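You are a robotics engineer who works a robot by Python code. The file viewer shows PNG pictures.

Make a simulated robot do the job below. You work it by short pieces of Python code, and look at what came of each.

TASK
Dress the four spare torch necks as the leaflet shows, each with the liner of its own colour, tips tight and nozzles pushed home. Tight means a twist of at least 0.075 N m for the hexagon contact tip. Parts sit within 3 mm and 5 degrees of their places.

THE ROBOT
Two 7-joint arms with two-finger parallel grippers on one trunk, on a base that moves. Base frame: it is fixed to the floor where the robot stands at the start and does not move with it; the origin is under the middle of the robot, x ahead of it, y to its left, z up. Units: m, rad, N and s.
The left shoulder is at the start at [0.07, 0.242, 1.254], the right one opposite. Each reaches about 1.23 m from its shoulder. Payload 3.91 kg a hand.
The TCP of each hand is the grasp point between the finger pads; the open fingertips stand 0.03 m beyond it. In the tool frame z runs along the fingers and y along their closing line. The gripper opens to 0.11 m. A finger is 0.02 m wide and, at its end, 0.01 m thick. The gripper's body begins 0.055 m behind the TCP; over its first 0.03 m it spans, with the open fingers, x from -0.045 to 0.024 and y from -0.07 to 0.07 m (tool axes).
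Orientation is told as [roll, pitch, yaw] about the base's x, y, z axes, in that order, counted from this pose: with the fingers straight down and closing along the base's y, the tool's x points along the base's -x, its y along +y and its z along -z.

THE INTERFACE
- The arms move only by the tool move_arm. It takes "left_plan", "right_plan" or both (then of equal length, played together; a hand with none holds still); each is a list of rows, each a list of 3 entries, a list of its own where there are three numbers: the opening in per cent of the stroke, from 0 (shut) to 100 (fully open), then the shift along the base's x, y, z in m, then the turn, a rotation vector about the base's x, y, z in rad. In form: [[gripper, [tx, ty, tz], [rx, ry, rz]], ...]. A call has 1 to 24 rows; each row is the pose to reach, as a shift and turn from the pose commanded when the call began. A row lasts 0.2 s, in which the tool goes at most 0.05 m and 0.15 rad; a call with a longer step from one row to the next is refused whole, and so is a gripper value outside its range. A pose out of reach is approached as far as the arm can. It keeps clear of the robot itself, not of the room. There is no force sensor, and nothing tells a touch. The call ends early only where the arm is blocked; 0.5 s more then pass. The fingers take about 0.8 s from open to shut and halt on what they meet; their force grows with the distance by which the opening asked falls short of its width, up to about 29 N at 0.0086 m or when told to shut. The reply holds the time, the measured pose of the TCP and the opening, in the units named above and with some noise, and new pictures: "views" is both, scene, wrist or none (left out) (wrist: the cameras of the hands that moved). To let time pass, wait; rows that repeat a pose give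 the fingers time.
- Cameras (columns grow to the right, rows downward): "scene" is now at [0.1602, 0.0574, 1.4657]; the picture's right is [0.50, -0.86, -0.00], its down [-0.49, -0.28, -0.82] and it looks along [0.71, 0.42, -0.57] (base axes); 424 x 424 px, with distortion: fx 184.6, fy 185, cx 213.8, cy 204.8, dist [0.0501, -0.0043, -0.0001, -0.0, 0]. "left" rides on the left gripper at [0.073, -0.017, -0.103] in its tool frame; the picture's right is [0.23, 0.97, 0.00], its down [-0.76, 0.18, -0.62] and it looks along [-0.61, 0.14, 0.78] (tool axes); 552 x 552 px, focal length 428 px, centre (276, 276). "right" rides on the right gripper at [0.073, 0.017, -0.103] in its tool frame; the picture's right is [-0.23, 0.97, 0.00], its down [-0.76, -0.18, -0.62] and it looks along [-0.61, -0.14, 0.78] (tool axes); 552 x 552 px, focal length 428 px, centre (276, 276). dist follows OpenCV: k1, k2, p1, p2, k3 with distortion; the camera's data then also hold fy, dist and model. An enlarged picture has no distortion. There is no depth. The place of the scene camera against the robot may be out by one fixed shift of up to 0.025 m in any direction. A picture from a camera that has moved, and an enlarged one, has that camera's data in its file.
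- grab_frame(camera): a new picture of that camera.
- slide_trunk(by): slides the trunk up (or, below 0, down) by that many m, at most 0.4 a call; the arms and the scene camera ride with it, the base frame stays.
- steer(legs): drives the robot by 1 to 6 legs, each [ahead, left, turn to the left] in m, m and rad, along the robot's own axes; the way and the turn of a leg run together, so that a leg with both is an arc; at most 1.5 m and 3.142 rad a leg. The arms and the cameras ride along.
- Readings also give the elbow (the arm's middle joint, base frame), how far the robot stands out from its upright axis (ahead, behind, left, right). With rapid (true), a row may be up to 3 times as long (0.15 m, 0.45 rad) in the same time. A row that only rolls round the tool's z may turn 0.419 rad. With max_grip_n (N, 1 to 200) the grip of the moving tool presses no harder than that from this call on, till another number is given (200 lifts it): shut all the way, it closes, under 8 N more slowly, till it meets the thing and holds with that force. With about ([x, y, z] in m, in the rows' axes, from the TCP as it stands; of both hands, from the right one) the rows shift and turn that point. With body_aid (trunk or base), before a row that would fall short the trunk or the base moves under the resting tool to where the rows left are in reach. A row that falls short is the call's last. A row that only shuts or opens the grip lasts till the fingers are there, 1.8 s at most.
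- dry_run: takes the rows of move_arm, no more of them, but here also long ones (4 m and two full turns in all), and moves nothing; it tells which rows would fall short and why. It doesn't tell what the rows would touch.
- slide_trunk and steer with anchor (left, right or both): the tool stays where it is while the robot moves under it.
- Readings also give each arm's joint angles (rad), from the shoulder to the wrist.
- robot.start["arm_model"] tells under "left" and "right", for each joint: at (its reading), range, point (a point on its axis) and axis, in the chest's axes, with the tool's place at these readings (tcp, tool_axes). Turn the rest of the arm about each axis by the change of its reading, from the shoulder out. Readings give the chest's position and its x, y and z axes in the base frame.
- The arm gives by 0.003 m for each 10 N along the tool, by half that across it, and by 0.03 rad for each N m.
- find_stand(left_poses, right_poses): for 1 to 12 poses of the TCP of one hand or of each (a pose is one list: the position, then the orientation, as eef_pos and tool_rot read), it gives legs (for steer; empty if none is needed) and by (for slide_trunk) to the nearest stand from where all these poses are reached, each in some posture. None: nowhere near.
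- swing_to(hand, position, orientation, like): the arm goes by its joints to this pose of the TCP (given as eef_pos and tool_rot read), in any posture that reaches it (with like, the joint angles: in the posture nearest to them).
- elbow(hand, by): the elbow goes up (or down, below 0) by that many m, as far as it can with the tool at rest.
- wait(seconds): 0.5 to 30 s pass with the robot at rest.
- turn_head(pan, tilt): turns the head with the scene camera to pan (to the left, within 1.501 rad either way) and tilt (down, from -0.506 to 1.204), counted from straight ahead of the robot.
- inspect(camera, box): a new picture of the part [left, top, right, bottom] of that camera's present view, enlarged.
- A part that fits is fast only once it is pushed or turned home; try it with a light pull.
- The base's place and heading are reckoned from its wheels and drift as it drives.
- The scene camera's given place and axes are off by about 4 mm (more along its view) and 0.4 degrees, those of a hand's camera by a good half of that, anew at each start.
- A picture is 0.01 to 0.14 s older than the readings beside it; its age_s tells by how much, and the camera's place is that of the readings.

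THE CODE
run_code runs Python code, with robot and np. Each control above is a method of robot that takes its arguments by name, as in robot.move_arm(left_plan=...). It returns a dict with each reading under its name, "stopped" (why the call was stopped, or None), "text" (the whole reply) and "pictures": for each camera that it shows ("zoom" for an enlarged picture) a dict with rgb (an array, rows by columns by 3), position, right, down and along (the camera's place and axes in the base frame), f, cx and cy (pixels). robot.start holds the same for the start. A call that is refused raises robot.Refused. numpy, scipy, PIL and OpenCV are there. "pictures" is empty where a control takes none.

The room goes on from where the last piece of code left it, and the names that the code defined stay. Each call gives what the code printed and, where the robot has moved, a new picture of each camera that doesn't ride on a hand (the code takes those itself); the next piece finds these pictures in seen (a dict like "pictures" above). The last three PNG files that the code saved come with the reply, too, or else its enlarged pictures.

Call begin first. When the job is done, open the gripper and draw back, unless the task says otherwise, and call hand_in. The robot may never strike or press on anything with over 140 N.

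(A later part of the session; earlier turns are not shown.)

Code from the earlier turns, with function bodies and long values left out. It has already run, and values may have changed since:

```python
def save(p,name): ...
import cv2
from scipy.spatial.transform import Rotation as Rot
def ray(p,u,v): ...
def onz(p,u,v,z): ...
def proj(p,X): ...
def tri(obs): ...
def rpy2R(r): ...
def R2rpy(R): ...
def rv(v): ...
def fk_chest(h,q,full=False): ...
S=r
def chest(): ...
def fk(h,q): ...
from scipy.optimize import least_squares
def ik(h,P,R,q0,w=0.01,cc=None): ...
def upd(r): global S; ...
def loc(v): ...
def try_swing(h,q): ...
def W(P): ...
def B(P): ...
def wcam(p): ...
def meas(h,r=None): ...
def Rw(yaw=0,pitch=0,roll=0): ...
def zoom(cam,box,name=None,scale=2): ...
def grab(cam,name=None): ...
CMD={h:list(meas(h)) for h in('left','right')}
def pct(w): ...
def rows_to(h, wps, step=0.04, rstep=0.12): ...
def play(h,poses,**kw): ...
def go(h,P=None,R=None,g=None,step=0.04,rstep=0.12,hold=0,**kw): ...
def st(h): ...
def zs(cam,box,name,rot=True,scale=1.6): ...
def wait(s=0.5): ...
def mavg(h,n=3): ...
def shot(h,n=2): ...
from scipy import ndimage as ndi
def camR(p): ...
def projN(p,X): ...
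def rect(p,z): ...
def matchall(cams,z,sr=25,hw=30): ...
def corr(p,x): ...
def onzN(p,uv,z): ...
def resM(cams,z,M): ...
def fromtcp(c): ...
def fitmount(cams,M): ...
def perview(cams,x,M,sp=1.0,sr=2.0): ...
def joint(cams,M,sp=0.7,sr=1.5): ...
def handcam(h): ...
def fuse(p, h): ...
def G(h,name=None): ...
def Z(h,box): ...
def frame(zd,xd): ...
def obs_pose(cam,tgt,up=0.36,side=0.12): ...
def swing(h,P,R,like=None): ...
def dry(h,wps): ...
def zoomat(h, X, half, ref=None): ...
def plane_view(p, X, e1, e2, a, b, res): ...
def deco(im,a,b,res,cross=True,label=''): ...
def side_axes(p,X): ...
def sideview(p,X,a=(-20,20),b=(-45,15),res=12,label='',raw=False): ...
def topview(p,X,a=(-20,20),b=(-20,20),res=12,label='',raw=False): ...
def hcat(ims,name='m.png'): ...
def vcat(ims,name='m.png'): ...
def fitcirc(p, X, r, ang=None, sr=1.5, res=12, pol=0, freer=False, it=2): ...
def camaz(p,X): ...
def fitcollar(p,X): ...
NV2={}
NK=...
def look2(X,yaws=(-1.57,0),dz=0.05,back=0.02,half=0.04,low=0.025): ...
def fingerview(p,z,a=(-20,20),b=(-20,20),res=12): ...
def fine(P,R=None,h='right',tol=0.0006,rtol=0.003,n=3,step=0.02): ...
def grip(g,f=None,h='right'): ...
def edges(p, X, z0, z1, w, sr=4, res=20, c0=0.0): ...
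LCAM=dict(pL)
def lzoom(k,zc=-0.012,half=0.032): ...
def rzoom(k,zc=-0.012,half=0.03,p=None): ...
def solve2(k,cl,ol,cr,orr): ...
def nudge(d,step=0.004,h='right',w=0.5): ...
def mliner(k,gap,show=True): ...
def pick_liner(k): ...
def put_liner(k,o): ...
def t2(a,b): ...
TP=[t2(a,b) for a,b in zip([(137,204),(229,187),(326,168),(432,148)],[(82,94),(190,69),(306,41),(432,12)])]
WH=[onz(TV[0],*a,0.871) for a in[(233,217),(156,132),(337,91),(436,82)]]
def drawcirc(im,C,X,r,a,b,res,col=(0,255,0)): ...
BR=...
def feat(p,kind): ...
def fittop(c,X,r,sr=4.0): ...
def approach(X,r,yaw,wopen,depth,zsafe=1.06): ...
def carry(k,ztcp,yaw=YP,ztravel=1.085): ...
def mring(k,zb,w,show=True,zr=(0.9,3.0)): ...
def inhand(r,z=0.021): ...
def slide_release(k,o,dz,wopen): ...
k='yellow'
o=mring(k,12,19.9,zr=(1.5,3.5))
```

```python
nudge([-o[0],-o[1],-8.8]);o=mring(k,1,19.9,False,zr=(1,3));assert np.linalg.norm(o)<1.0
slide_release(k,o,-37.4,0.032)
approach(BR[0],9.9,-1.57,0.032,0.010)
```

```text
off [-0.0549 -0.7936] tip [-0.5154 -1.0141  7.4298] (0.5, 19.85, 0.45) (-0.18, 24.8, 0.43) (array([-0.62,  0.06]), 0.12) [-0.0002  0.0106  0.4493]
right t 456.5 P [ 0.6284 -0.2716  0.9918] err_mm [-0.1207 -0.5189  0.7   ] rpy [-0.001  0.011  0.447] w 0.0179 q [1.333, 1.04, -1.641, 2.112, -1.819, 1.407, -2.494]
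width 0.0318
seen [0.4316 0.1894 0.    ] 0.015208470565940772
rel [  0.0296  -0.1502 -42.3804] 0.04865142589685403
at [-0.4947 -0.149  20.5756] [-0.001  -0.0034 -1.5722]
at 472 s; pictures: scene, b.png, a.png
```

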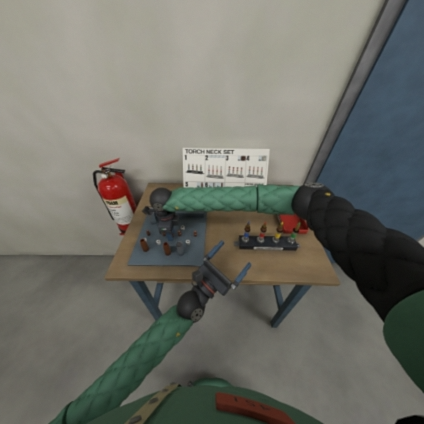

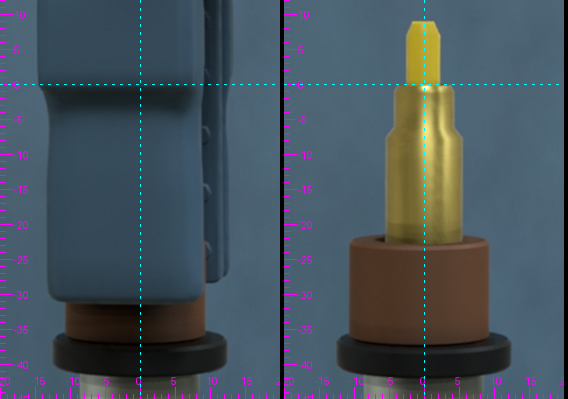

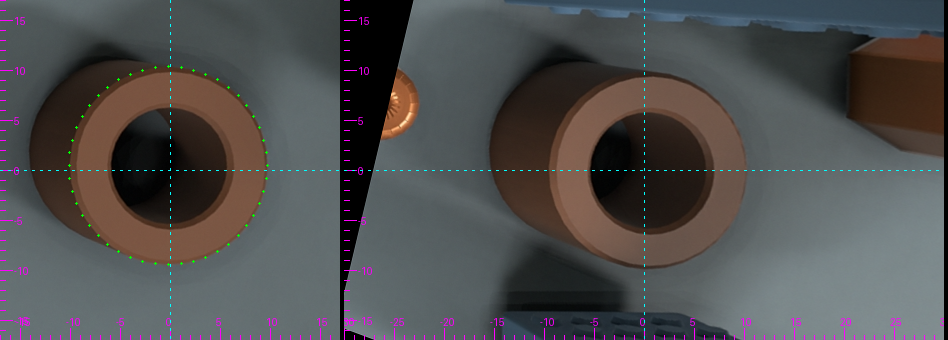

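```python
def bottom(c,k,r,z0,z1,c0=0):
    # height (mm over the neck top) of the lower edge of a held part of radius r
    a=(c0-r+1,c0+r-1);im=np.sqrt(sideview(c,NK[k],a=a,b=(z0,z1),res=20,raw=True).astype(float)+4)
    n=im.shape[1];m=int(1.5*20);v=np.concatenate([im[:,:m].mean(1),im[:,-m:].mean(1)],1)
    g=np.linalg.norm(ndi.gaussian_filter1d(v,3,axis=0,order=1),axis=1);z=z1-(np.arange(len(g))+0.5)/20
    pk=[i for i in range(1,len(g)-1) if g[i]>=g[i-1] and g[i]>g[i+1] and g[i]>0.35*g.max()]
    return round(float(z[pk[-1]]),2),[round(float(z[i]),1) for i in pk]
grip(0,15)
k='green';carry(k,0.990+0.013+0.0353);o=mring(k,13,19.9,zr=(1.5,3.0));print(bottom(lzoom(k,0),k,10,8,18))
```

```text
width 0.0193
off [0.1864 0.0369] tip [ 0.2608  0.0293 18.0961] (-0.18, 19.8, 0.51) (-0.13, 24.8, 0.49) (array([-0.2 ,  0.49]), 0.06) [0.0022 0.001  0.4511]
(13.88, [13.9])
at 486 s; pictures: scene, m.png
```

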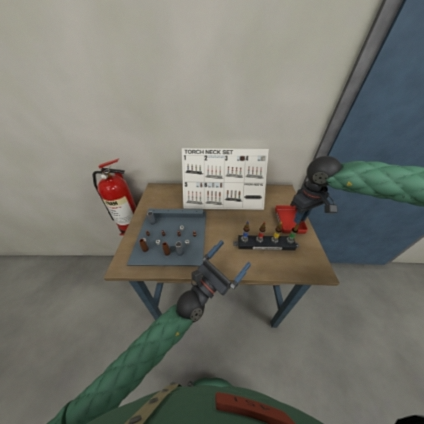

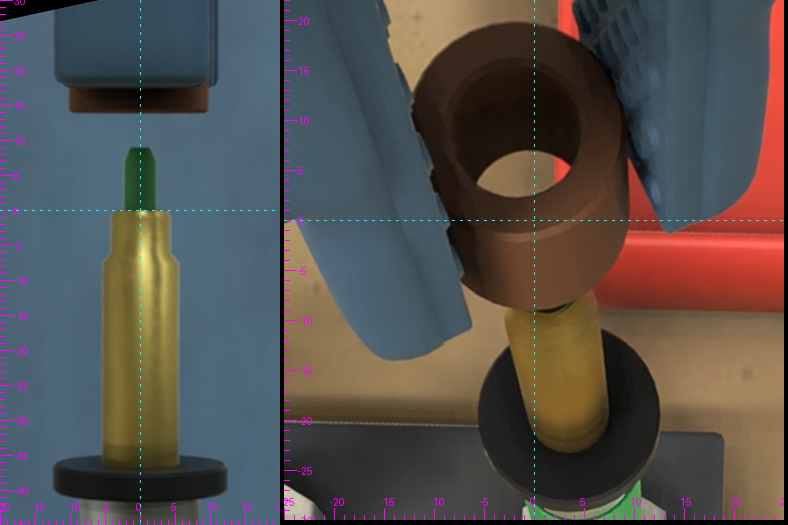

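```python
nudge([-o[0],-o[1],-12.9]);o=mring(k,1,19.9,False,zr=(0.8,2.5));assert np.linalg.norm(o)<1.0
slide_release(k,o,-37.4,0.032)
for X in WH: X[2]=0.873
go('right',[0.66,-0.3,1.09]);go('right',[0.70,0.1,1.08],Rw(0))
X=WH[0]
V=look2(X,yaws=(0,-3.1),dz=0.09,back=0.0,half=0.02,low=0.005)
hcat([topview(c,X,a=(-14,14),b=(-17,17),res=15) for c in V]+[sideview(V[1],X,a=(-14,14),b=(-40,20),res=8)])
```

```text
off [-0.1091 -0.4528] tip [ 0.2018 -0.3141  5.0582] (0.32, 19.8, 0.52) (-0.13, 24.8, 0.52) (array([-0.58,  0.33]), 0.1) [0.0021 0.0016 0.4511]
right t 491.5 P [ 0.6276 -0.3355  0.9888] err_mm [-0.2585 -0.5874  0.8   ] rpy [0.002 0.002 0.449] w 0.0193 q [1.311, 1.147, -1.62, 2.1, -1.813, 1.381, -2.613]
width 0.0322
at 507 s; pictures: scene, b.png, m.png
```

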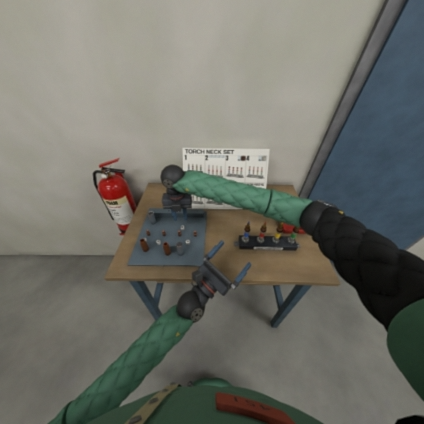

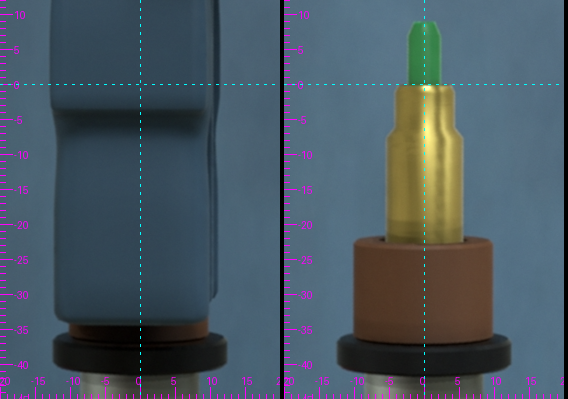

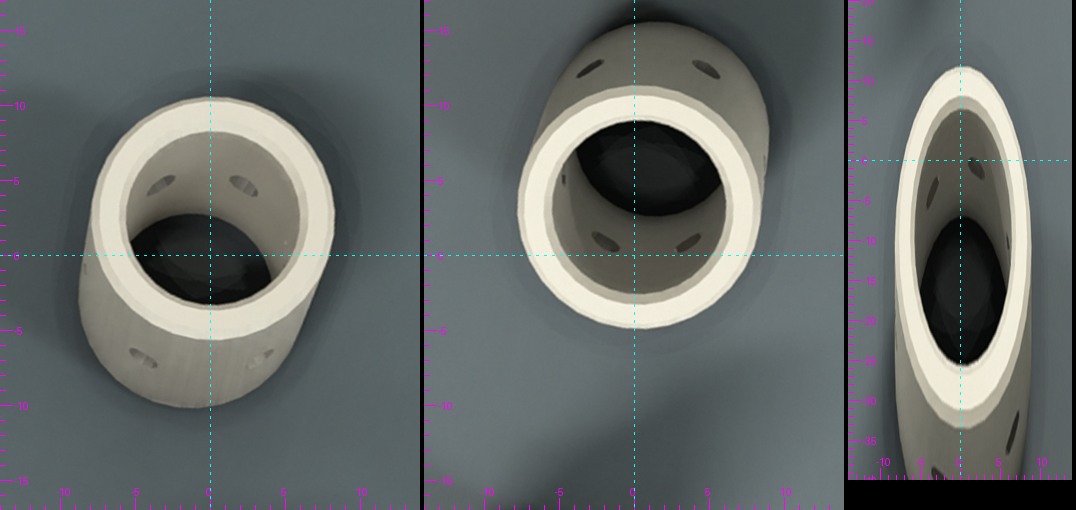

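```python
def unroll(c,X,r,z0,z1,span=75,res=10):
    a0=camaz(c,X);an=a0+np.radians(np.arange(-span,span+.1,0.5));z=np.arange(z1,z0,-1/res)
    Gd=np.array(X)+np.stack([np.cos(an)[None,:]*r+0*z[:,None],np.sin(an)[None,:]*r+0*z[:,None],z[:,None]+0*an[None,:]],-1)/1000
    uv=(projN(c,Gd)-0.5).astype(np.float32)
    return cv2.remap(np.asarray(c['rgb']).astype(np.uint8),uv[...,0],uv[...,1],cv2.INTER_CUBIC),an
def holephase(c,X):
    im,an=unroll(c,X,8.15,-12,-4,span=65);g=np.log(im.astype(float).mean(-1)+5)
    d=np.abs(g-np.median(g,0)[None,:]).mean(0);d-=np.median(d);d=np.clip(d,0,None)
    return np.degrees(np.angle((d*np.exp(6j*an)).sum())/6),im
KIND='lum'
WH[0][:]=[0.7077,0.1368,0.872]
for X in WH[1:]: X[2]=0.872;X[0]+=0.002
def pick_white(X,yaw):
    approach(X,8.05,yaw,0.028,0.009);grip(0,12)
    p=G('right');Xc=p['P']+p['R']@np.array([0,0,0.021]);c=zoomat('right',Xc,0.02,p);C,e=fittop(c,Xc,8.05,1.5)
    ph,im=holephase(c,C);print('holes at',ph,e);hcat([im,inhand(8)],'c.png');return ph
def yaw_for(ph,yaw):
    # hand yaw near YP at which a hole faces the front of the rack
    t=np.degrees(yaw)-ph-1.1;return np.radians(t+60*np.round((np.degrees(0.35)-t)/60))
ph=pick_white(WH[0],0);yw=yaw_for(ph,0);print(yw)
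k='blue';carry(k,0.990+0.013+0.036,yw);zb=bottom(lzoom(k,0),k,8.15,9.5,18);print(zb);o=mring(k,zb[0],16.3,zr=(1,3.0))
```

```text
seen [ 0.8019 -0.2673  0.    ] 0.02006248356802766
rel [ -0.9892   0.172  -41.7482] 0.015604263704039001
at [-0.4417 -0.4506 20.8088] [-0.0029  0.0017  0.0005]
width 0.0156
holes at -19.816500130447576 0.07251824641240434
0.32666455172625836
(13.93, [14.5, 13.9])
off [-0.1323 -0.5361] tip [ 0.1153 -0.4902 19.7675] (0.5, 16.45, 0.41) (-0.15, 24.85, 0.44) (array([0.03, 0.37]), 0.21) [ 0.0018 -0.0009  0.3291]
at 530 s; pictures: scene, a.png, c.png, m.png
```

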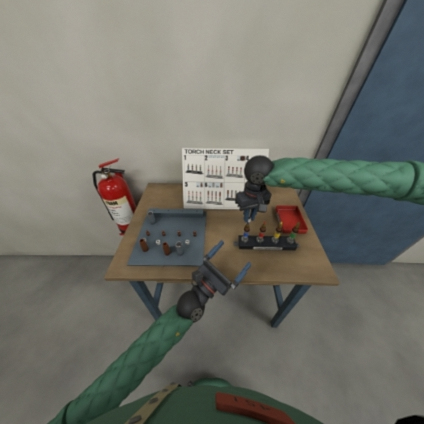

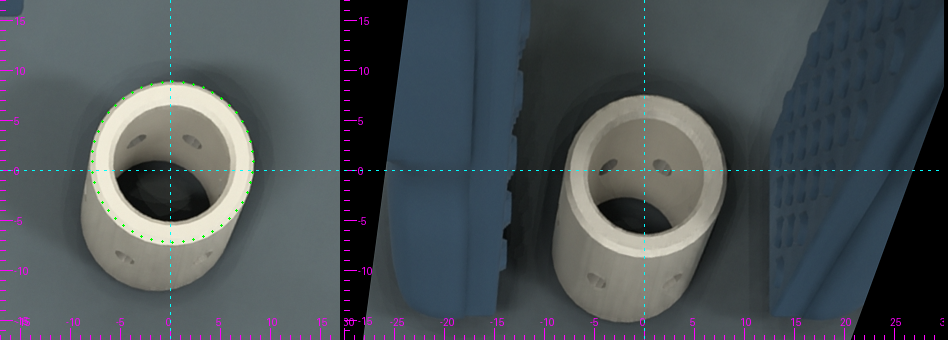

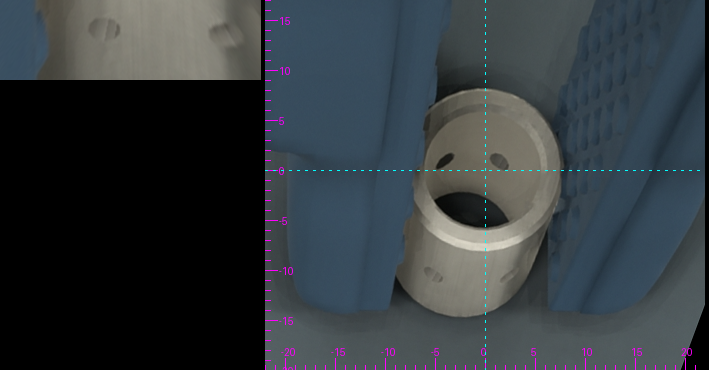

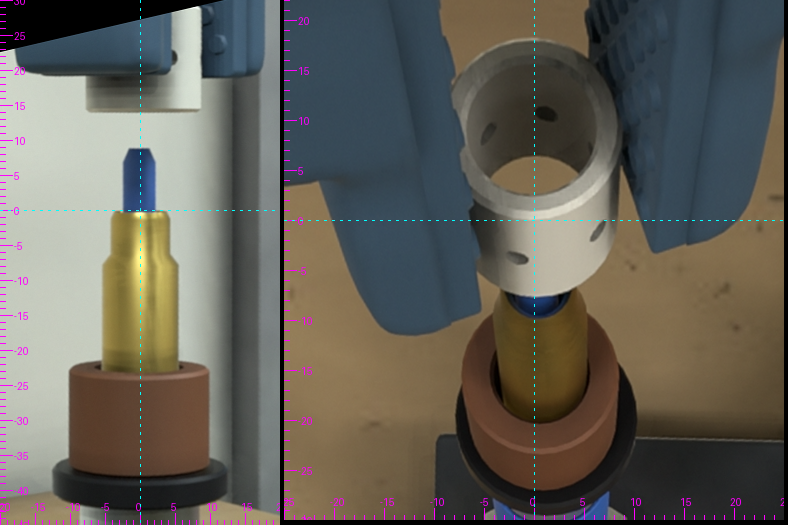

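```python
fitcollar_top=fitcollar
ZB=0.9495
def fitcollar(p,X):
    C=np.array([X[0],X[1],ZB]);a=camaz(p,C)
    q=dict(p);v=np.asarray(p['rgb']).max(-1).astype(np.float32);q['rgb']=np.repeat(v[...,None],3,-1)
    C,r,e=fitcirc(q,C,12.6,a+np.radians(np.linspace(-88,88,90)),sr=2.0,pol=1);return C,r,e
for (kk,yy),c in NV2.items():
    a=fitcollar_top(c,NK[kk]);b=fitcollar(c,NK[kk]);print(kk,yy,((b[0]-a[0])*1000)[:2],round(b[2],3))
def holephase(c,X):
    im,an=unroll(c,X,8.15,-12,-4,span=58);v=im.astype(float);g=np.log(v.mean(-1)+5)
    ok=ndi.binary_erosion((v[...,0]>v[...,2]*0.98).all(0),iterations=6,border_value=1)
    d=np.abs(g-np.median(g,0)[None,:]).mean(0);d=np.clip(d-np.median(d[ok]),0,None)*ok
    i=ndi.uniform_filter1d(d,30).argmax();w=d*(np.abs(np.arange(len(d))-i)<22)
    return (np.degrees((w*an).sum()/w.sum())+30)%60-30,im
go('right',None,rv([0,0,0.15])@CMD['right'][1]);wait()
o=mring(k,13.9,16.3,False,zr=(1,3));nudge([-o[0],-o[1],-12.9]);o=mring(k,1,16.3,True,zr=(1,3))
```

```text
green -3.1 [-0.7156  0.2115] 0.064
yellow -3.1 [-0.7396  0.1788] 0.06
red -3.1 [-0.6501  0.161 ] 0.064
blue -3.1 [-0.6836  0.1602] 0.061
blue 0 [ 0.7239 -0.2487] 0.133
red 0 [ 0.8657 -0.2573] 0.096
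yellow 0 [ 0.9018 -0.2049] 0.127
green 0 [ 0.8017 -0.1495] 0.137
off [-0.7057 -0.2909] tip [-1.4938 -0.6774 19.764 ] (0.67, 16.5, 0.39) (-0.1, 24.85, 0.41) (array([ 0.69, -0.77]), 0.12) [-0.0007  0.0011  0.4729]
off [0.5846 0.4661] tip [-0.1038  0.1148  6.2793] (-0.73, 16.4, 0.35) (-0.15, 24.85, 0.44) (array([0.82, 0.58]), 0.11) [-0.0001  0.0008  0.473 ]
at 533 s; pictures: scene, m.png
```

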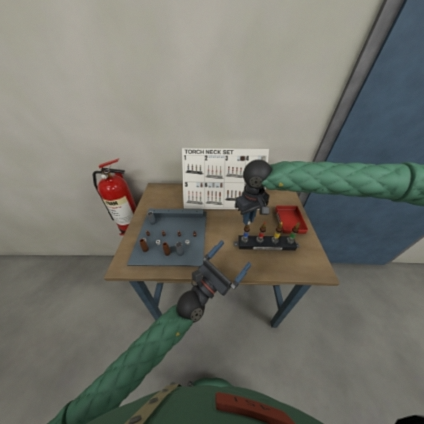

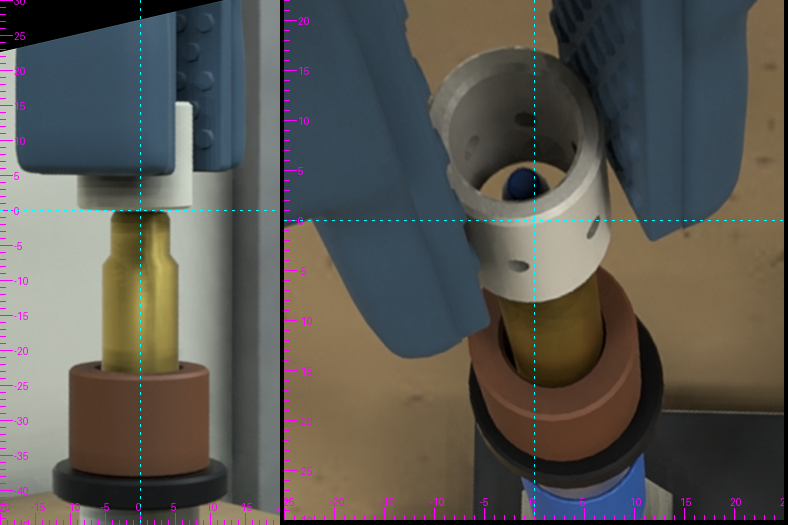

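```python
ZB=0.9513
slide_release(k,o,-22.6,0.028)
ph=pick_white(WH[1],-3.1);yw=yaw_for(ph,-3.1);print(yw)
```

```text
right t 535.9 P [ 0.6307 -0.1438  1.0035] err_mm [-1.3645 -0.5449  0.    ] rpy [-0.001  0.002  0.471] w 0.0156 q [1.358, 0.819, -1.642, 2.101, -1.817, 1.452, -2.311]
width 0.0279
!! off [ 0.6313 -0.068   1.0751] [0.6305 0.1051 1.06  ] None
time: 542.2
left_eef_pos: [1.0445, 0.2802, 0.9659]
left_tool_rot: [-3.136, 1.261, 1.053]
left_gripper_width: 0.1101
left_joint angles: [-0.143, 0.394, -0.749, 2.154, -2.44, -0.133, -0.541]
left_elbow: [0.6824, -0.2973, 0.8463]
right_eef_pos: [1.0099, 0.4141, 1.0751]
right_tool_rot: [-0.006, 0.0, 3.118]
right_gripper_width: 0.0396
right_joint angles: [1.663, 0.66, -1.854, 2.1, -1.634, 1.339, -2.993]
right_elbow: [1.5002, 0.426, 1.3843]
right hand out of reach, approached as far as the arm can: row 7 (row 7: joint 7 at its end (1 is at the shoulder); short by 0.012 m and 0.122 rad)
right joints allow a turn about the tool's z of: [5.934, 0.0]
trunk travel left (down, up): [-0.799, 0.141]
robot x, y, heading: [1.1035, -0.2139, 1.826]
stands out: [0.69, 0.27, 0.518, 0.634]
chest position: [1.1003, -0.2038, 1.3546]
chest axes: [[-0.2528, 0.9675, -0.0067], [-0.9675, -0.2528, 0.0011], [-0.0006, 0.0067, 1.0]]
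head pan, tilt: [0.0, 0.75]
Traceback (most recent call last):
  File "code62", line 15, in pick_white
    approach(X,8.05,yaw,0.028,0.009);grip(0,12)
    ~~~~~~~~^^^^^^^^^^^^^^^^^^^^^^^^
  File "code52", line 13, in approach
    go('right',[P0[0],P0[1],max(P0[2],zsafe)]);go('right',[X[0],X[1],zsafe],R,pct(wopen+0.012),rstep=0.14)
                                               ~~^^^^^^^^^^^^^^^^^^^^^^^^^^^^^^^^^^^^^^^^^^^^^^^^^^^^^^^^^
  File "code16", line 29, in go
    return play(h,ps,**kw)
  File "code16", line 25, in play
    print('!! off',Pm,CMD[h][0],r['stopped']);print(r['text']);CMD[h]=[Pm,Rm];raise RuntimeError('move fell short')
                                                                              ^^^^^^^^^^^^^^^^^^^^^^^^^^^^^^^^^^^^^
RuntimeError: move fell short
at 542 s; pictures: scene, b.png
```

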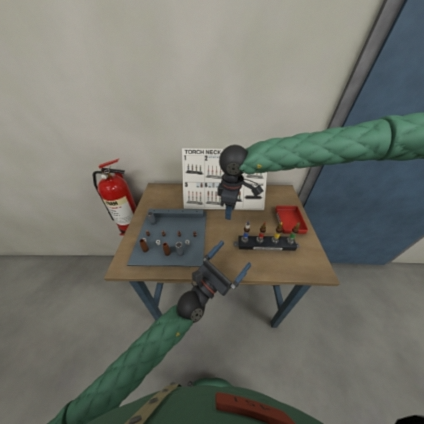

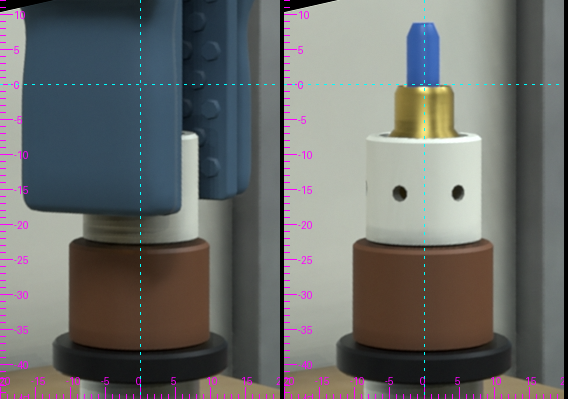

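```python
def yawof(R):
    y=R2rpy(R)[2];return y-2*np.pi if y>1.38 else y
def go(h,P=None,R=None,g=None,step=0.04,rstep=0.12,hold=0,**kw):
    wps=[(P,R,g)]
    if h=='right' and R is not None and abs(yawof(R)-yawof(CMD[h][1]))>2.5:
        P1=CMD[h][0] if P is None else (CMD[h][0]+np.array(P))/2
        wps=[(P1,Rw((yawof(R)+yawof(CMD[h][1]))/2),g)]+wps
    ps=rows_to(h,wps,step,rstep);ps+=[ps[-1]]*hold
    return play(h,ps,**kw)
go('right',[0.66,-0.04,1.08],Rw(0));wait();st('right')
ph=pick_white(WH[1],-3.1);yw=yaw_for(ph,-3.1);print(yw)
```

```text
right t 545.9 P [ 0.6606 -0.0414  1.0787] err_mm [ 0.6419 -1.4155 -1.3   ] rpy [0.001 0.002 0.001] w 0.0396 q [1.653, 0.6, -1.824, 2.016, -1.604, 1.353, -1.731]
seen [-1.1242 -0.8589  0.    ] 0.023557992788769452
rel [  0.5838  -0.973  -41.507 ] 0.011425035041966482
at [ 1.6284 -0.0726 20.457 ] [ 0.005   0.0001 -3.1049]
width 0.0154
holes at 22.119975380935344 0.042952342928
0.6835251821570442
at 561 s; pictures: scene, a.png, c.png
```

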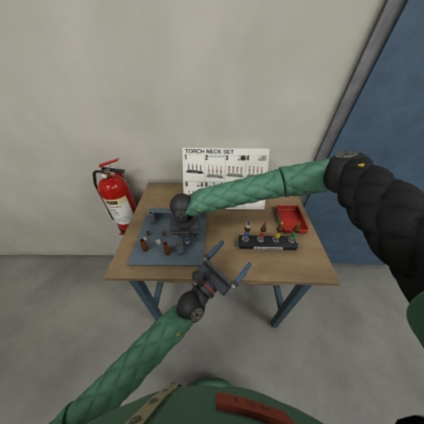

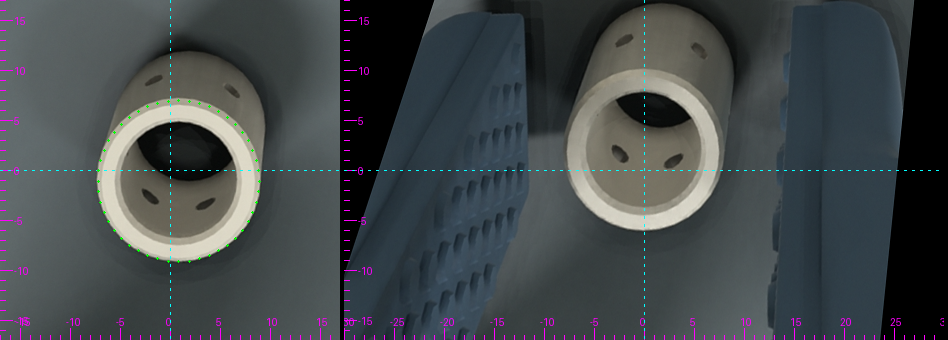

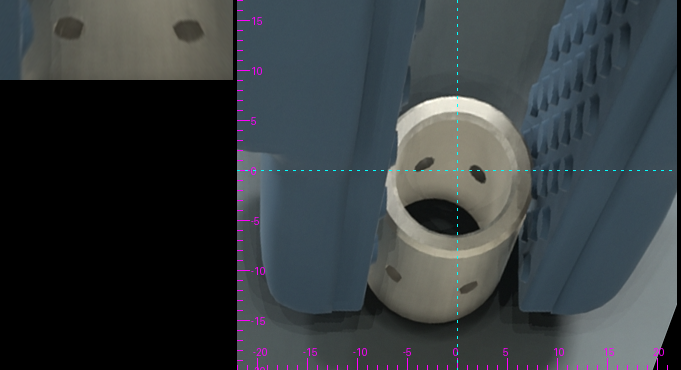

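```python
def put_white(k,yw):
    if yw>0.72: yw-=np.pi/3
    carry(k,0.990+0.013+0.036,yw);zb=bottom(lzoom(k,0),k,8.15,9.5,18);print(zb);assert 10.5<zb[0]<16
    o=mring(k,zb[0],16.35,zr=(1,3.0));assert np.linalg.norm(o)<2.5
    nudge([-o[0]*0.8,-o[1]*0.8,1-zb[0]]);o=mring(k,1,16.35,False,zr=(1,3));assert np.linalg.norm(o)<1.3
    return slide_release(k,o,-23.1,0.028)
k='red';i1=put_white(k,yw)
ph=pick_white(WH[2],-3.1);yw=yaw_for(ph,-3.1);print(yw);hcat([i1],'b.png')
```

```text
(12.12, [17.8, 12.6, 12.1])
off [0.1678 0.1873] tip [ 0.1039  0.246  19.6006] (-0.25, 16.6, 0.68) (-0.18, 24.8, 0.41) (array([ 0.04, -0.37]), 0.22) [-0.0044 -0.0056  0.6883]
off [ 0.6585 -0.0906] tip [1.0164 0.2352 7.1757] (-0.43, 16.55, 0.7) (-0.23, 24.8, 0.42) (array([-0.54, -0.4 ]), 0.28) [-0.0034 -0.0048  0.6884]
right t 581.4 P [ 0.6298 -0.2077  1.0049] err_mm [-0.2418 -0.3197  0.12  ] rpy [-0.004 -0.006  0.687] w 0.0154 q [1.555, 0.913, -1.878, 2.124, -1.763, 1.302, -2.588]
width 0.0286
seen [-2.2735  0.018   0.    ] 0.017992118519911407
rel [  0.7827  -0.7995 -41.9981] 0.02445190206224275
at [ 0.544   0.268  20.8879] [-0.0068 -0.0059 -3.1014]
width 0.0157
holes at 9.76214337339374 0.07971043501162474
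-0.14798751209961158
at 601 s; pictures: scene, a.png, c.png, b.png
```

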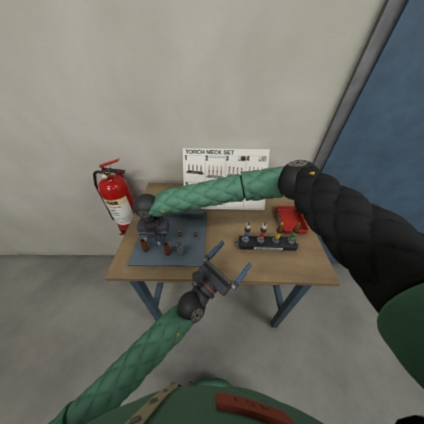

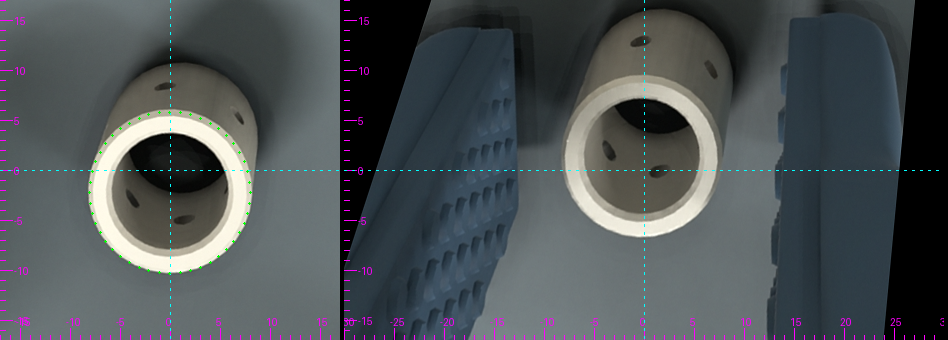

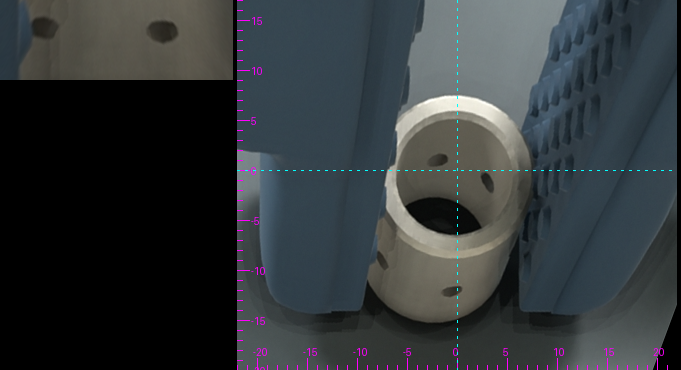

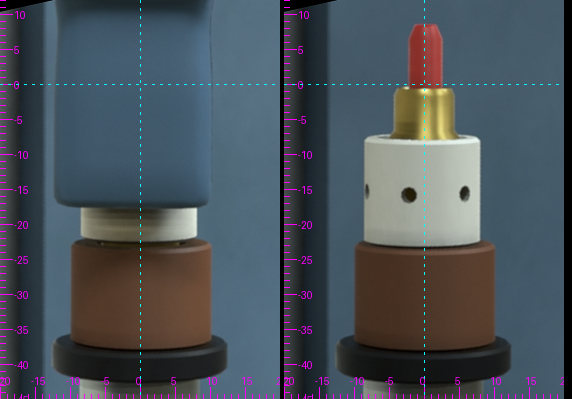

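```python
k='yellow';i1=put_white(k,yw)
ph=pick_white(WH[3],-3.1);yw=yaw_for(ph,-3.1);print(yw)
k='green';i2=put_white(k,yw)
hcat([i1,i2],'b.png')
```

```text
(12.28, [12.8, 12.3])
off [-0.7776  0.3781] tip [-0.4587  0.3524 19.2431] (0.42, 16.65, 0.57) (-0.33, 24.8, 0.47) (array([0.82, 0.06]), 0.21) [-0.0011  0.0053 -0.1469]
off [-0.3317  0.8742] tip [0.3814 0.7813 7.2097] (-0.23, 16.65, 0.58) (-0.38, 24.8, 0.47) (array([0.06, 0.2 ]), 0.22) [-0.0018  0.0073 -0.1477]
right t 620.9 P [ 0.6288 -0.2721  1.004 ] err_mm [-1.1898  0.0735 -0.62  ] rpy [-0.002  0.007 -0.149] w 0.0157 q [1.503, 1.035, -1.813, 2.121, -1.763, 1.337, -1.88]
width 0.0275
seen [-0.5896 -0.079   0.    ] 0.011642767347192006
rel [ -0.1112  -1.0443 -42.5198] 0.012834464007580999
at [-1.2272  0.5854 19.9484] [-0.0054  0.0069 -3.0998]
width 0.0153
holes at -18.473778933535527 0.08492036712574051
0.34482229949361703
(12.88, [17.8, 16.1, 14.7, 13.3, 12.9])
off [-0.8097  0.3662] tip [-0.5124  0.5678 19.4414] (0.52, 16.65, 0.54) (-0.13, 24.8, 0.57) (array([-0.03,  0.79]), 0.3) [-0.0045 -0.0029  0.3492]
off [-0.1861 -0.2181] tip [ 0.2615 -0.022   6.8864] (0.27, 16.65, 0.55) (-0.23, 24.8, 0.58) (array([ 0.53, -0.43]), 0.31) [-0.0045 -0.0028  0.3491]
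right t 660.7 P [ 0.6288 -0.3358  1.0043] err_mm [ 0.0146 -0.4699  0.28  ] rpy [-0.005 -0.002  0.348] w 0.0153 q [1.511, 1.145, -1.817, 2.114, -1.761, 1.326, -2.492]
width 0.0287
at 665 s; pictures: scene, c.png, m.png, b.png
```

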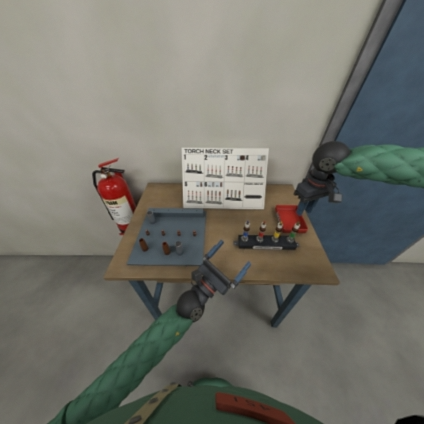

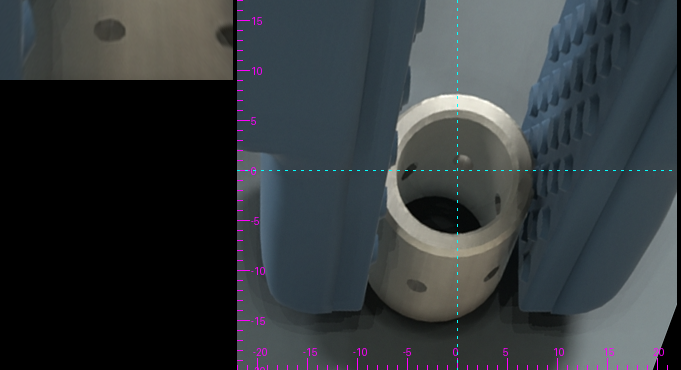

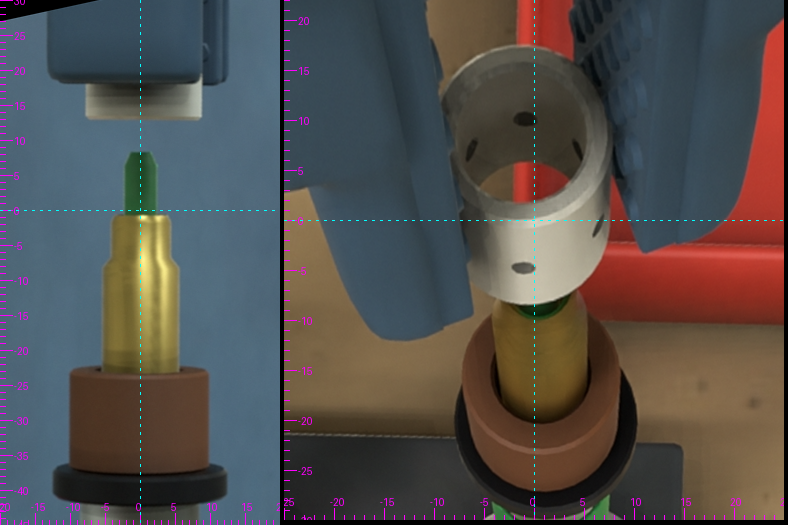

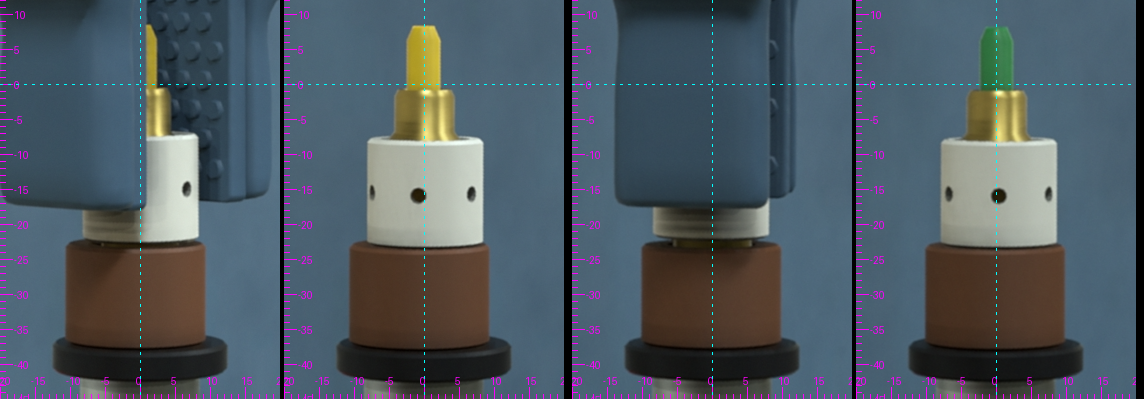

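```python
go('right',[0.66,-0.3,1.09],Rw(0));go('right',[0.68,0.05,1.08],Rw(0),pct(0.05))
X=TP[0];X[2]=0.886
V=look2(X,yaws=(0,-1.57,-3.1),dz=0.075,back=0.0,half=0.022,low=0.012)
hcat([topview(c,X,a=(-16,16),b=(-16,16),res=15) for c in V],'a.png')
hcat([topview(c,X-[0,0,0.028],a=(-16,16),b=(-16,16),res=15) for c in V],'b.png')
```

```text
at 677 s; pictures: scene, a.png, b.png
```

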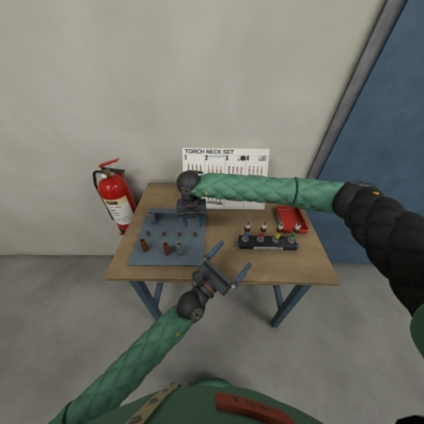

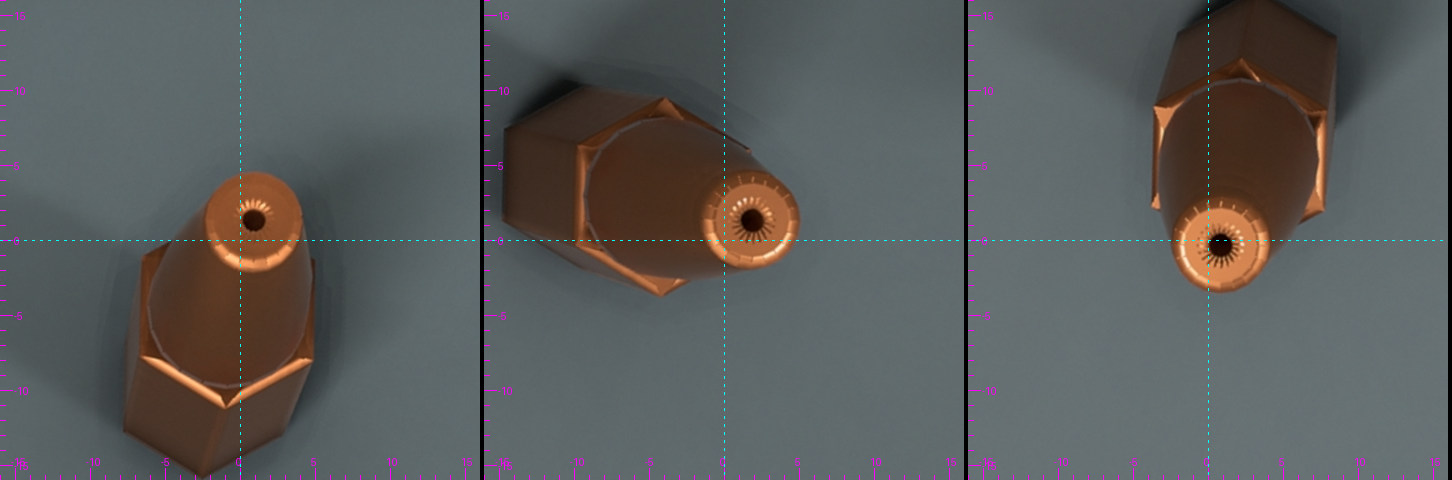

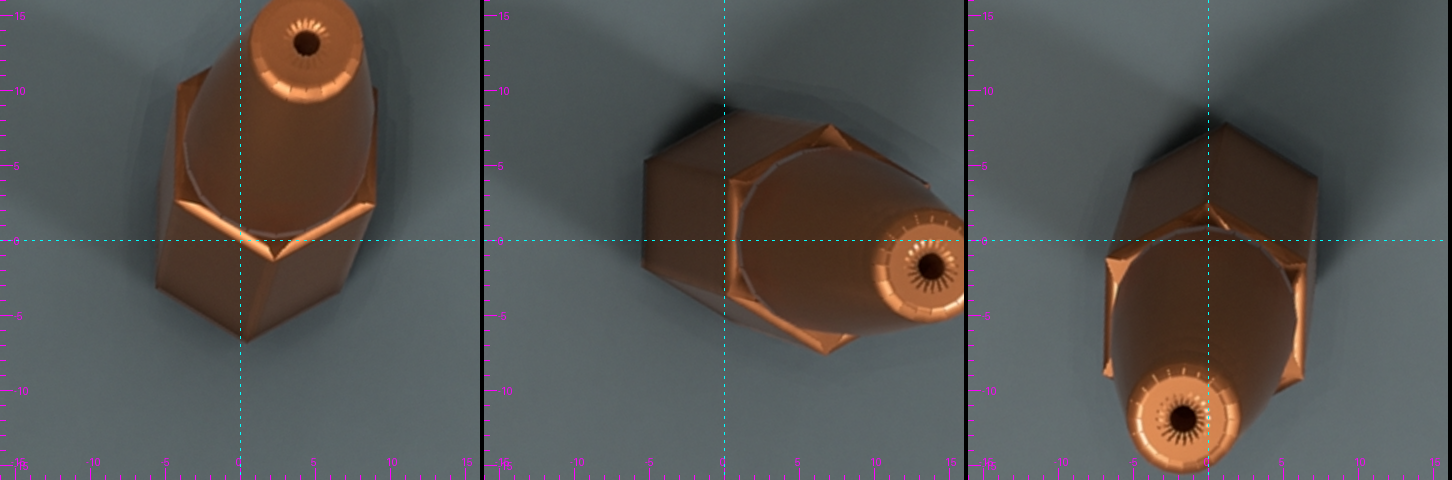

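```python
KIND='red'
for X in TP: X[2]=0.888
TP[0][:2]+=[0.0005,-0.0009]
def hexphase(c,X):
    # heading (deg) of the flats' normal, from the hexagon's foot on the tray
    q=feat(c,'red');C=np.array([X[0],X[1],0.858]);a0=camaz(c,C);an=a0+np.radians(np.linspace(-80,80,81));s=np.arange(4.5,9,0.05)
    pts=C+np.stack([np.cos(an)[:,None]*s,np.sin(an)[:,None]*s,0*an[:,None]*s],-1)/1000
    uv=(projN(q,pts)-0.5).astype(np.float32);v=cv2.remap(ndi.gaussian_filter(q['rgb'][...,0],1.2),uv[...,0],uv[...,1],cv2.INTER_LINEAR)
    r=s[np.gradient(v,axis=1).argmin(1)];xy=np.c_[np.cos(an)*r,np.sin(an)*r];best=None
    for p0 in (-20,0,20):
        def f(x):
            n=np.radians(x[2]+60*np.arange(6));return ((xy-x[:2])@np.array([np.cos(n),np.sin(n)])).max(1)-6.1
        sol=least_squares(f,[0,0,p0],loss='cauchy',f_scale=0.1)
        if best is None or sol.cost<best.cost: best=sol
    return (best.x[2]-90+30)%60-30,best.x[:2],np.median(abs(best.fun))
print([hexphase(c,TP[0]) for c in V])
go('right',None,Rw(-0.02),rstep=0.14)
approach(TP[0],3.15,-0.02,0.026,0.0265)
```

```text
[(np.float64(-1.3451779330457612), array([-0.3348,  0.3279]), np.float64(0.027342385334480745)), (np.float64(-1.520069294830975), array([1.0499, 0.0904]), np.float64(0.046690356272886646)), (np.float64(-1.5576649375554297), array([ 0.1847, -0.172 ]), np.float64(0.031239067352757388))]
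seen [0.8105 0.8177 0.    ] 0.009351724832475159
rel [ -0.4234  -1.0108 -41.0389] 0.003960235215272565
at [-1.5379 -0.9893  3.5597] [-0.0019  0.0008 -0.018 ]
at 689 s; pictures: scene, a.png
```

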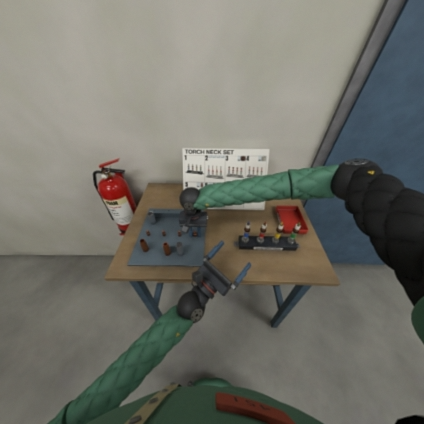

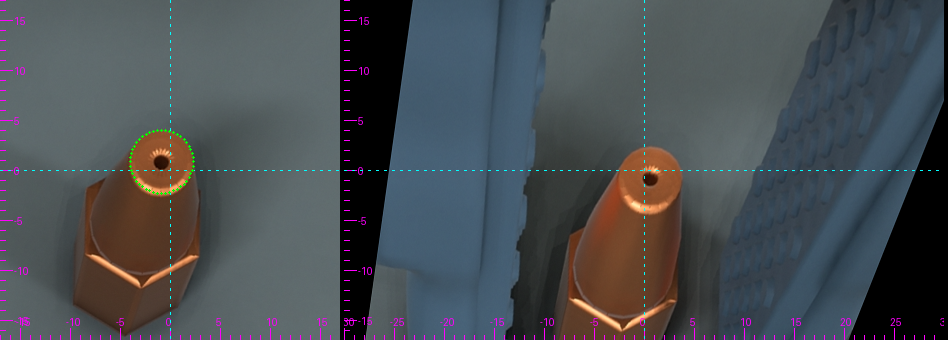

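```python
nudge([0.5,0.3,0]);grip(0,15)
k='blue';carry(k,0.990+0.013+0.0335,0.5)
cl=lzoom(k,-0.005,0.04);zb=bottom(cl,k,6.0,9.5,18);print(zb)
cr=rzoom(k,0.0,0.036);print(cr['reg'],(cr['P']+cr['R'][:,2]*0.03-NK[k])*1000,R2rpy(cr['R']))
hcat([sideview(cl,NK[k],a=(-18,18),b=(-15,35),res=12),topview(cr,NK[k]+[0,0,0.013],a=(-25,25),b=(-30,25),res=10),inhand(6,0.003)])
```

```text
width 0.012
(11.28, [16.2, 11.3])
(array([-0.27,  0.52]), 0.26) [-0.0417 -0.5346 16.4927] [ 0.0021 -0.0013  0.4951]
at 702 s; pictures: scene, m.png
```

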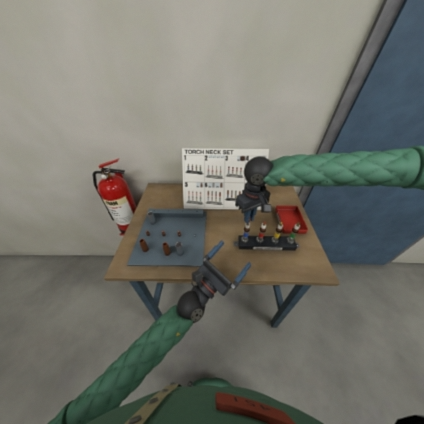

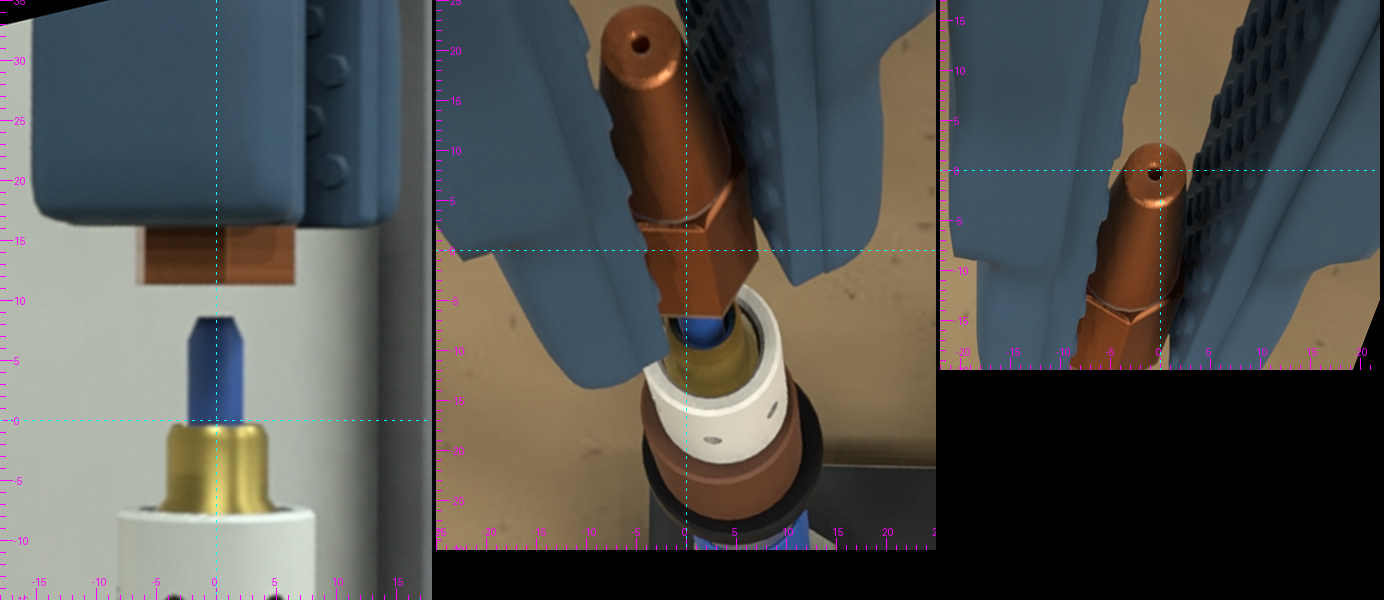

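```python
c=zoomat('right',NK[k]-[0,0,0.045],0.03);C,r,e=fitcollar(c,NK[k]);print((C-NK[k])*1000,e)
Xc=np.array([*NK[k][:2],ZB])
print(edges(c,NK[k],-41,-37,25.2,sr=2),edges(c,NK[k],-20,-12,16.4,sr=2),edges(c,NK[k],-35,-27,20,sr=2),edges(c,NK[k],-75,-68,18.5,sr=2),(C-NK[k])@side_axes(c,NK[k])[0]*1000)
hcat([drawcirc(topview(c,Xc,a=(-20,20),b=(-25,20),res=12),C,Xc,12.6,(-20,20),(-25,20),12),sideview(c,NK[k],a=(-18,18),b=(-100,10),res=5)])
```

```text
[ -0.283    0.3977 -38.7   ] 0.20602644377389373
(-0.5, 24.95, 1.13) (-0.35, 16.45, 1.42) (-1.03, 20.2, 1.13) (-0.68, 18.9, 0.62) -0.4501718221632492
at 702 s; pictures: m.png
```

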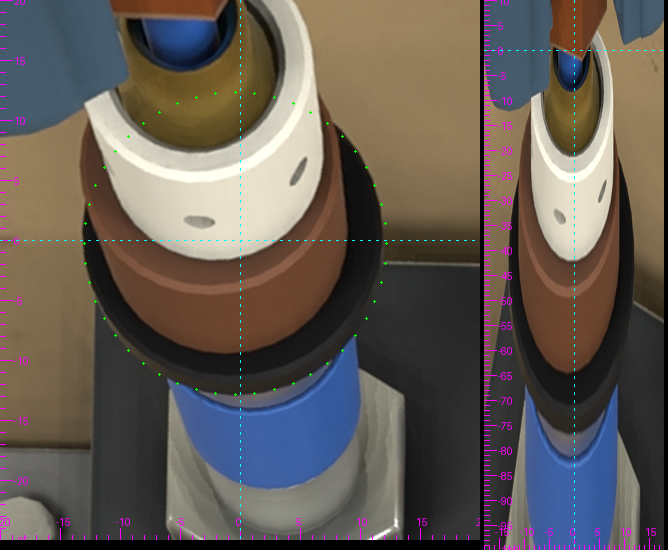

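```python
def hexw(k,R):
    e1=side_axes(LCAM,NK[k])[0];t=np.arctan2(e1[1],e1[0])-np.arctan2(R[1,0],R[0,0]);return 13.9*max(abs(np.cos(t+i*np.pi/3)) for i in range(3))
def mtip(k,zb,show=False): return mring(k,zb,hexw(k,CMD['right'][1]),show,zr=(0.6,2.4))
def tipview(k,lab=''):
    cl=lzoom(k,-0.012,0.02);return sideview(cl,NK[k],a=(-13,13),b=(-16,12),res=12,label=lab)
def centre_tip(k,zb,tol=0.3,n=5):
    for i in range(n):
        o=mtip(k,zb)
        if np.linalg.norm(o)<tol: break
        assert np.linalg.norm(o)<2
        if i<n-1: nudge([-o[0]*0.6,-o[1]*0.6,0])
    return o
o=mtip(k,11.3);nudge([-o[0]*0.7,-o[1]*0.7,-10.3],step=0.003);o=centre_tip(k,1.0)
ims=[tipview(k)]
for i in range(3):
    nudge([0,0,-2],step=0.001);ims.append(tipview(k,'cmd %.1f'%((CMD['right'][0][2]-1.025)*1000)));st('right')
hcat(ims)
```

```text
off [ 0.0243 -0.4052] tip [-0.0437 -0.4806 16.4927] (0.3, 12.51, 0.88) (-0.35, 24.85, 0.47) (array([-0.27,  0.47]), 0.23) [ 0.0021 -0.0013  0.4951]
off [ 0.1494 -0.0564] tip [ 0.0566 -0.12    6.5419] (-0.05, 12.51, 0.99) (-0.35, 24.85, 0.49) (array([ 0.58, -0.04]), 0.25) [ 0.0018 -0.0005  0.495 ]
right t 704.4 P [ 0.6304 -0.1439  1.0249] err_mm [-1.3918 -0.9818  0.7   ] rpy [0.002 0.    0.494] w 0.012 q [1.504, 0.813, -1.775, 2.117, -1.751, 1.377, -2.309]
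right t 705.4 P [ 0.6324 -0.1434  1.0244] err_mm [ 0.6023 -0.4685  2.2   ] rpy [0.    0.    0.494] w 0.012 q [1.504, 0.812, -1.777, 2.115, -1.751, 1.377, -2.309]
right t 706.6 P [ 0.6324 -0.1434  1.0243] err_mm [ 0.6023 -0.4685  4.1   ] rpy [0.002 0.    0.494] w 0.012 q [1.503, 0.812, -1.775, 2.112, -1.751, 1.377, -2.311]
at 707 s; pictures: scene, m.png
```

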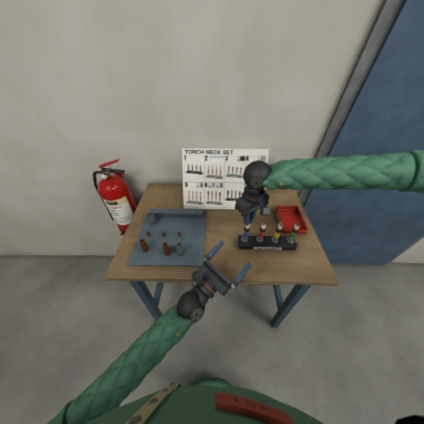

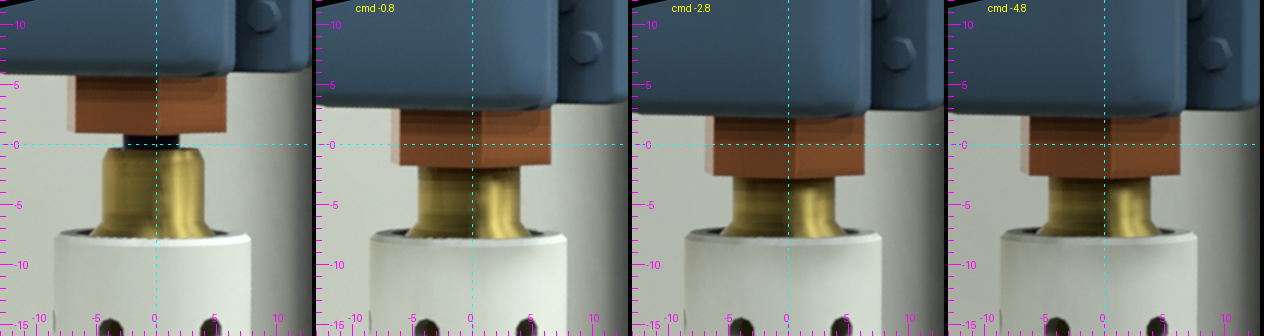

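```python
def turn(a,dz=0,rstep=0.14,w=0.5):
    go('right',CMD['right'][0]+[0,0,dz/1000],rv([0,0,a])@CMD['right'][1],rstep=rstep)
    if w: wait(w)
def tipz(c,k):
    # lower edge of the hexagon, from the reddish colour, against the collar's lower edge
    im=sideview(c,NK[k],a=(-6.2,6.2),b=(-10,4),res=20,raw=True).astype(float)
    v=im[:,int(3*20):-int(3*20)].mean(1);f=(v[:,0]-v[:,1])/(v[:,0]+v[:,1]+10)
    g=-ndi.gaussian_filter1d(f,3,order=1);return round(float(4-(g.argmax()+0.5)/20),2)
def tstate(k,lab=''):
    cl=lzoom(k,-0.012,0.02);P,R=meas('right');ye=Rot.from_matrix(R@CMD['right'][1].T).as_rotvec()
    z=tipz(cl,k);print('yaw %.3f'%yawof(R),'tipz',z,'cmdz %.1f'%((CMD['right'][0][2]-1.025)*1000),'err',((P-CMD['right'][0])*1000).round(1),'rot',(ye*1000).round(0),'w',S['right_gripper_width'],'j7',S['right_joint angles'][6])
    return sideview(cl,NK[k],a=(-11,11),b=(-14,8),res=12,label=lab+' %.2f'%z),z
nudge([0,0,1.5]);ims=[tstate(k)[0]]
for i in range(3):
    turn(-np.pi/3,-0.2);ims.append(tstate(k)[0])
hcat(ims)
```

```text
yaw 0.494 tipz -3.47 cmdz -3.3 err [ 0.6 -0.5  2.6] rot [ 2.  1. -6.] w 0.012 j7 -2.311
yaw -0.550 tipz -3.62 cmdz -3.5 err [ 0.6 -0.1  2.6] rot [ 1. -1. -3.] w 0.012 j7 -1.271
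yaw -1.598 tipz -3.72 cmdz -3.7 err [-0.9 -0.6  3.9] rot [-1.  0. -4.] w 0.012 j7 -0.232
yaw -2.645 tipz -3.88 cmdz -3.9 err [-0.6 -0.8  3.9] rot [-1.  2. -3.] w 0.012 j7 0.805
at 715 s; pictures: scene, m.png
```

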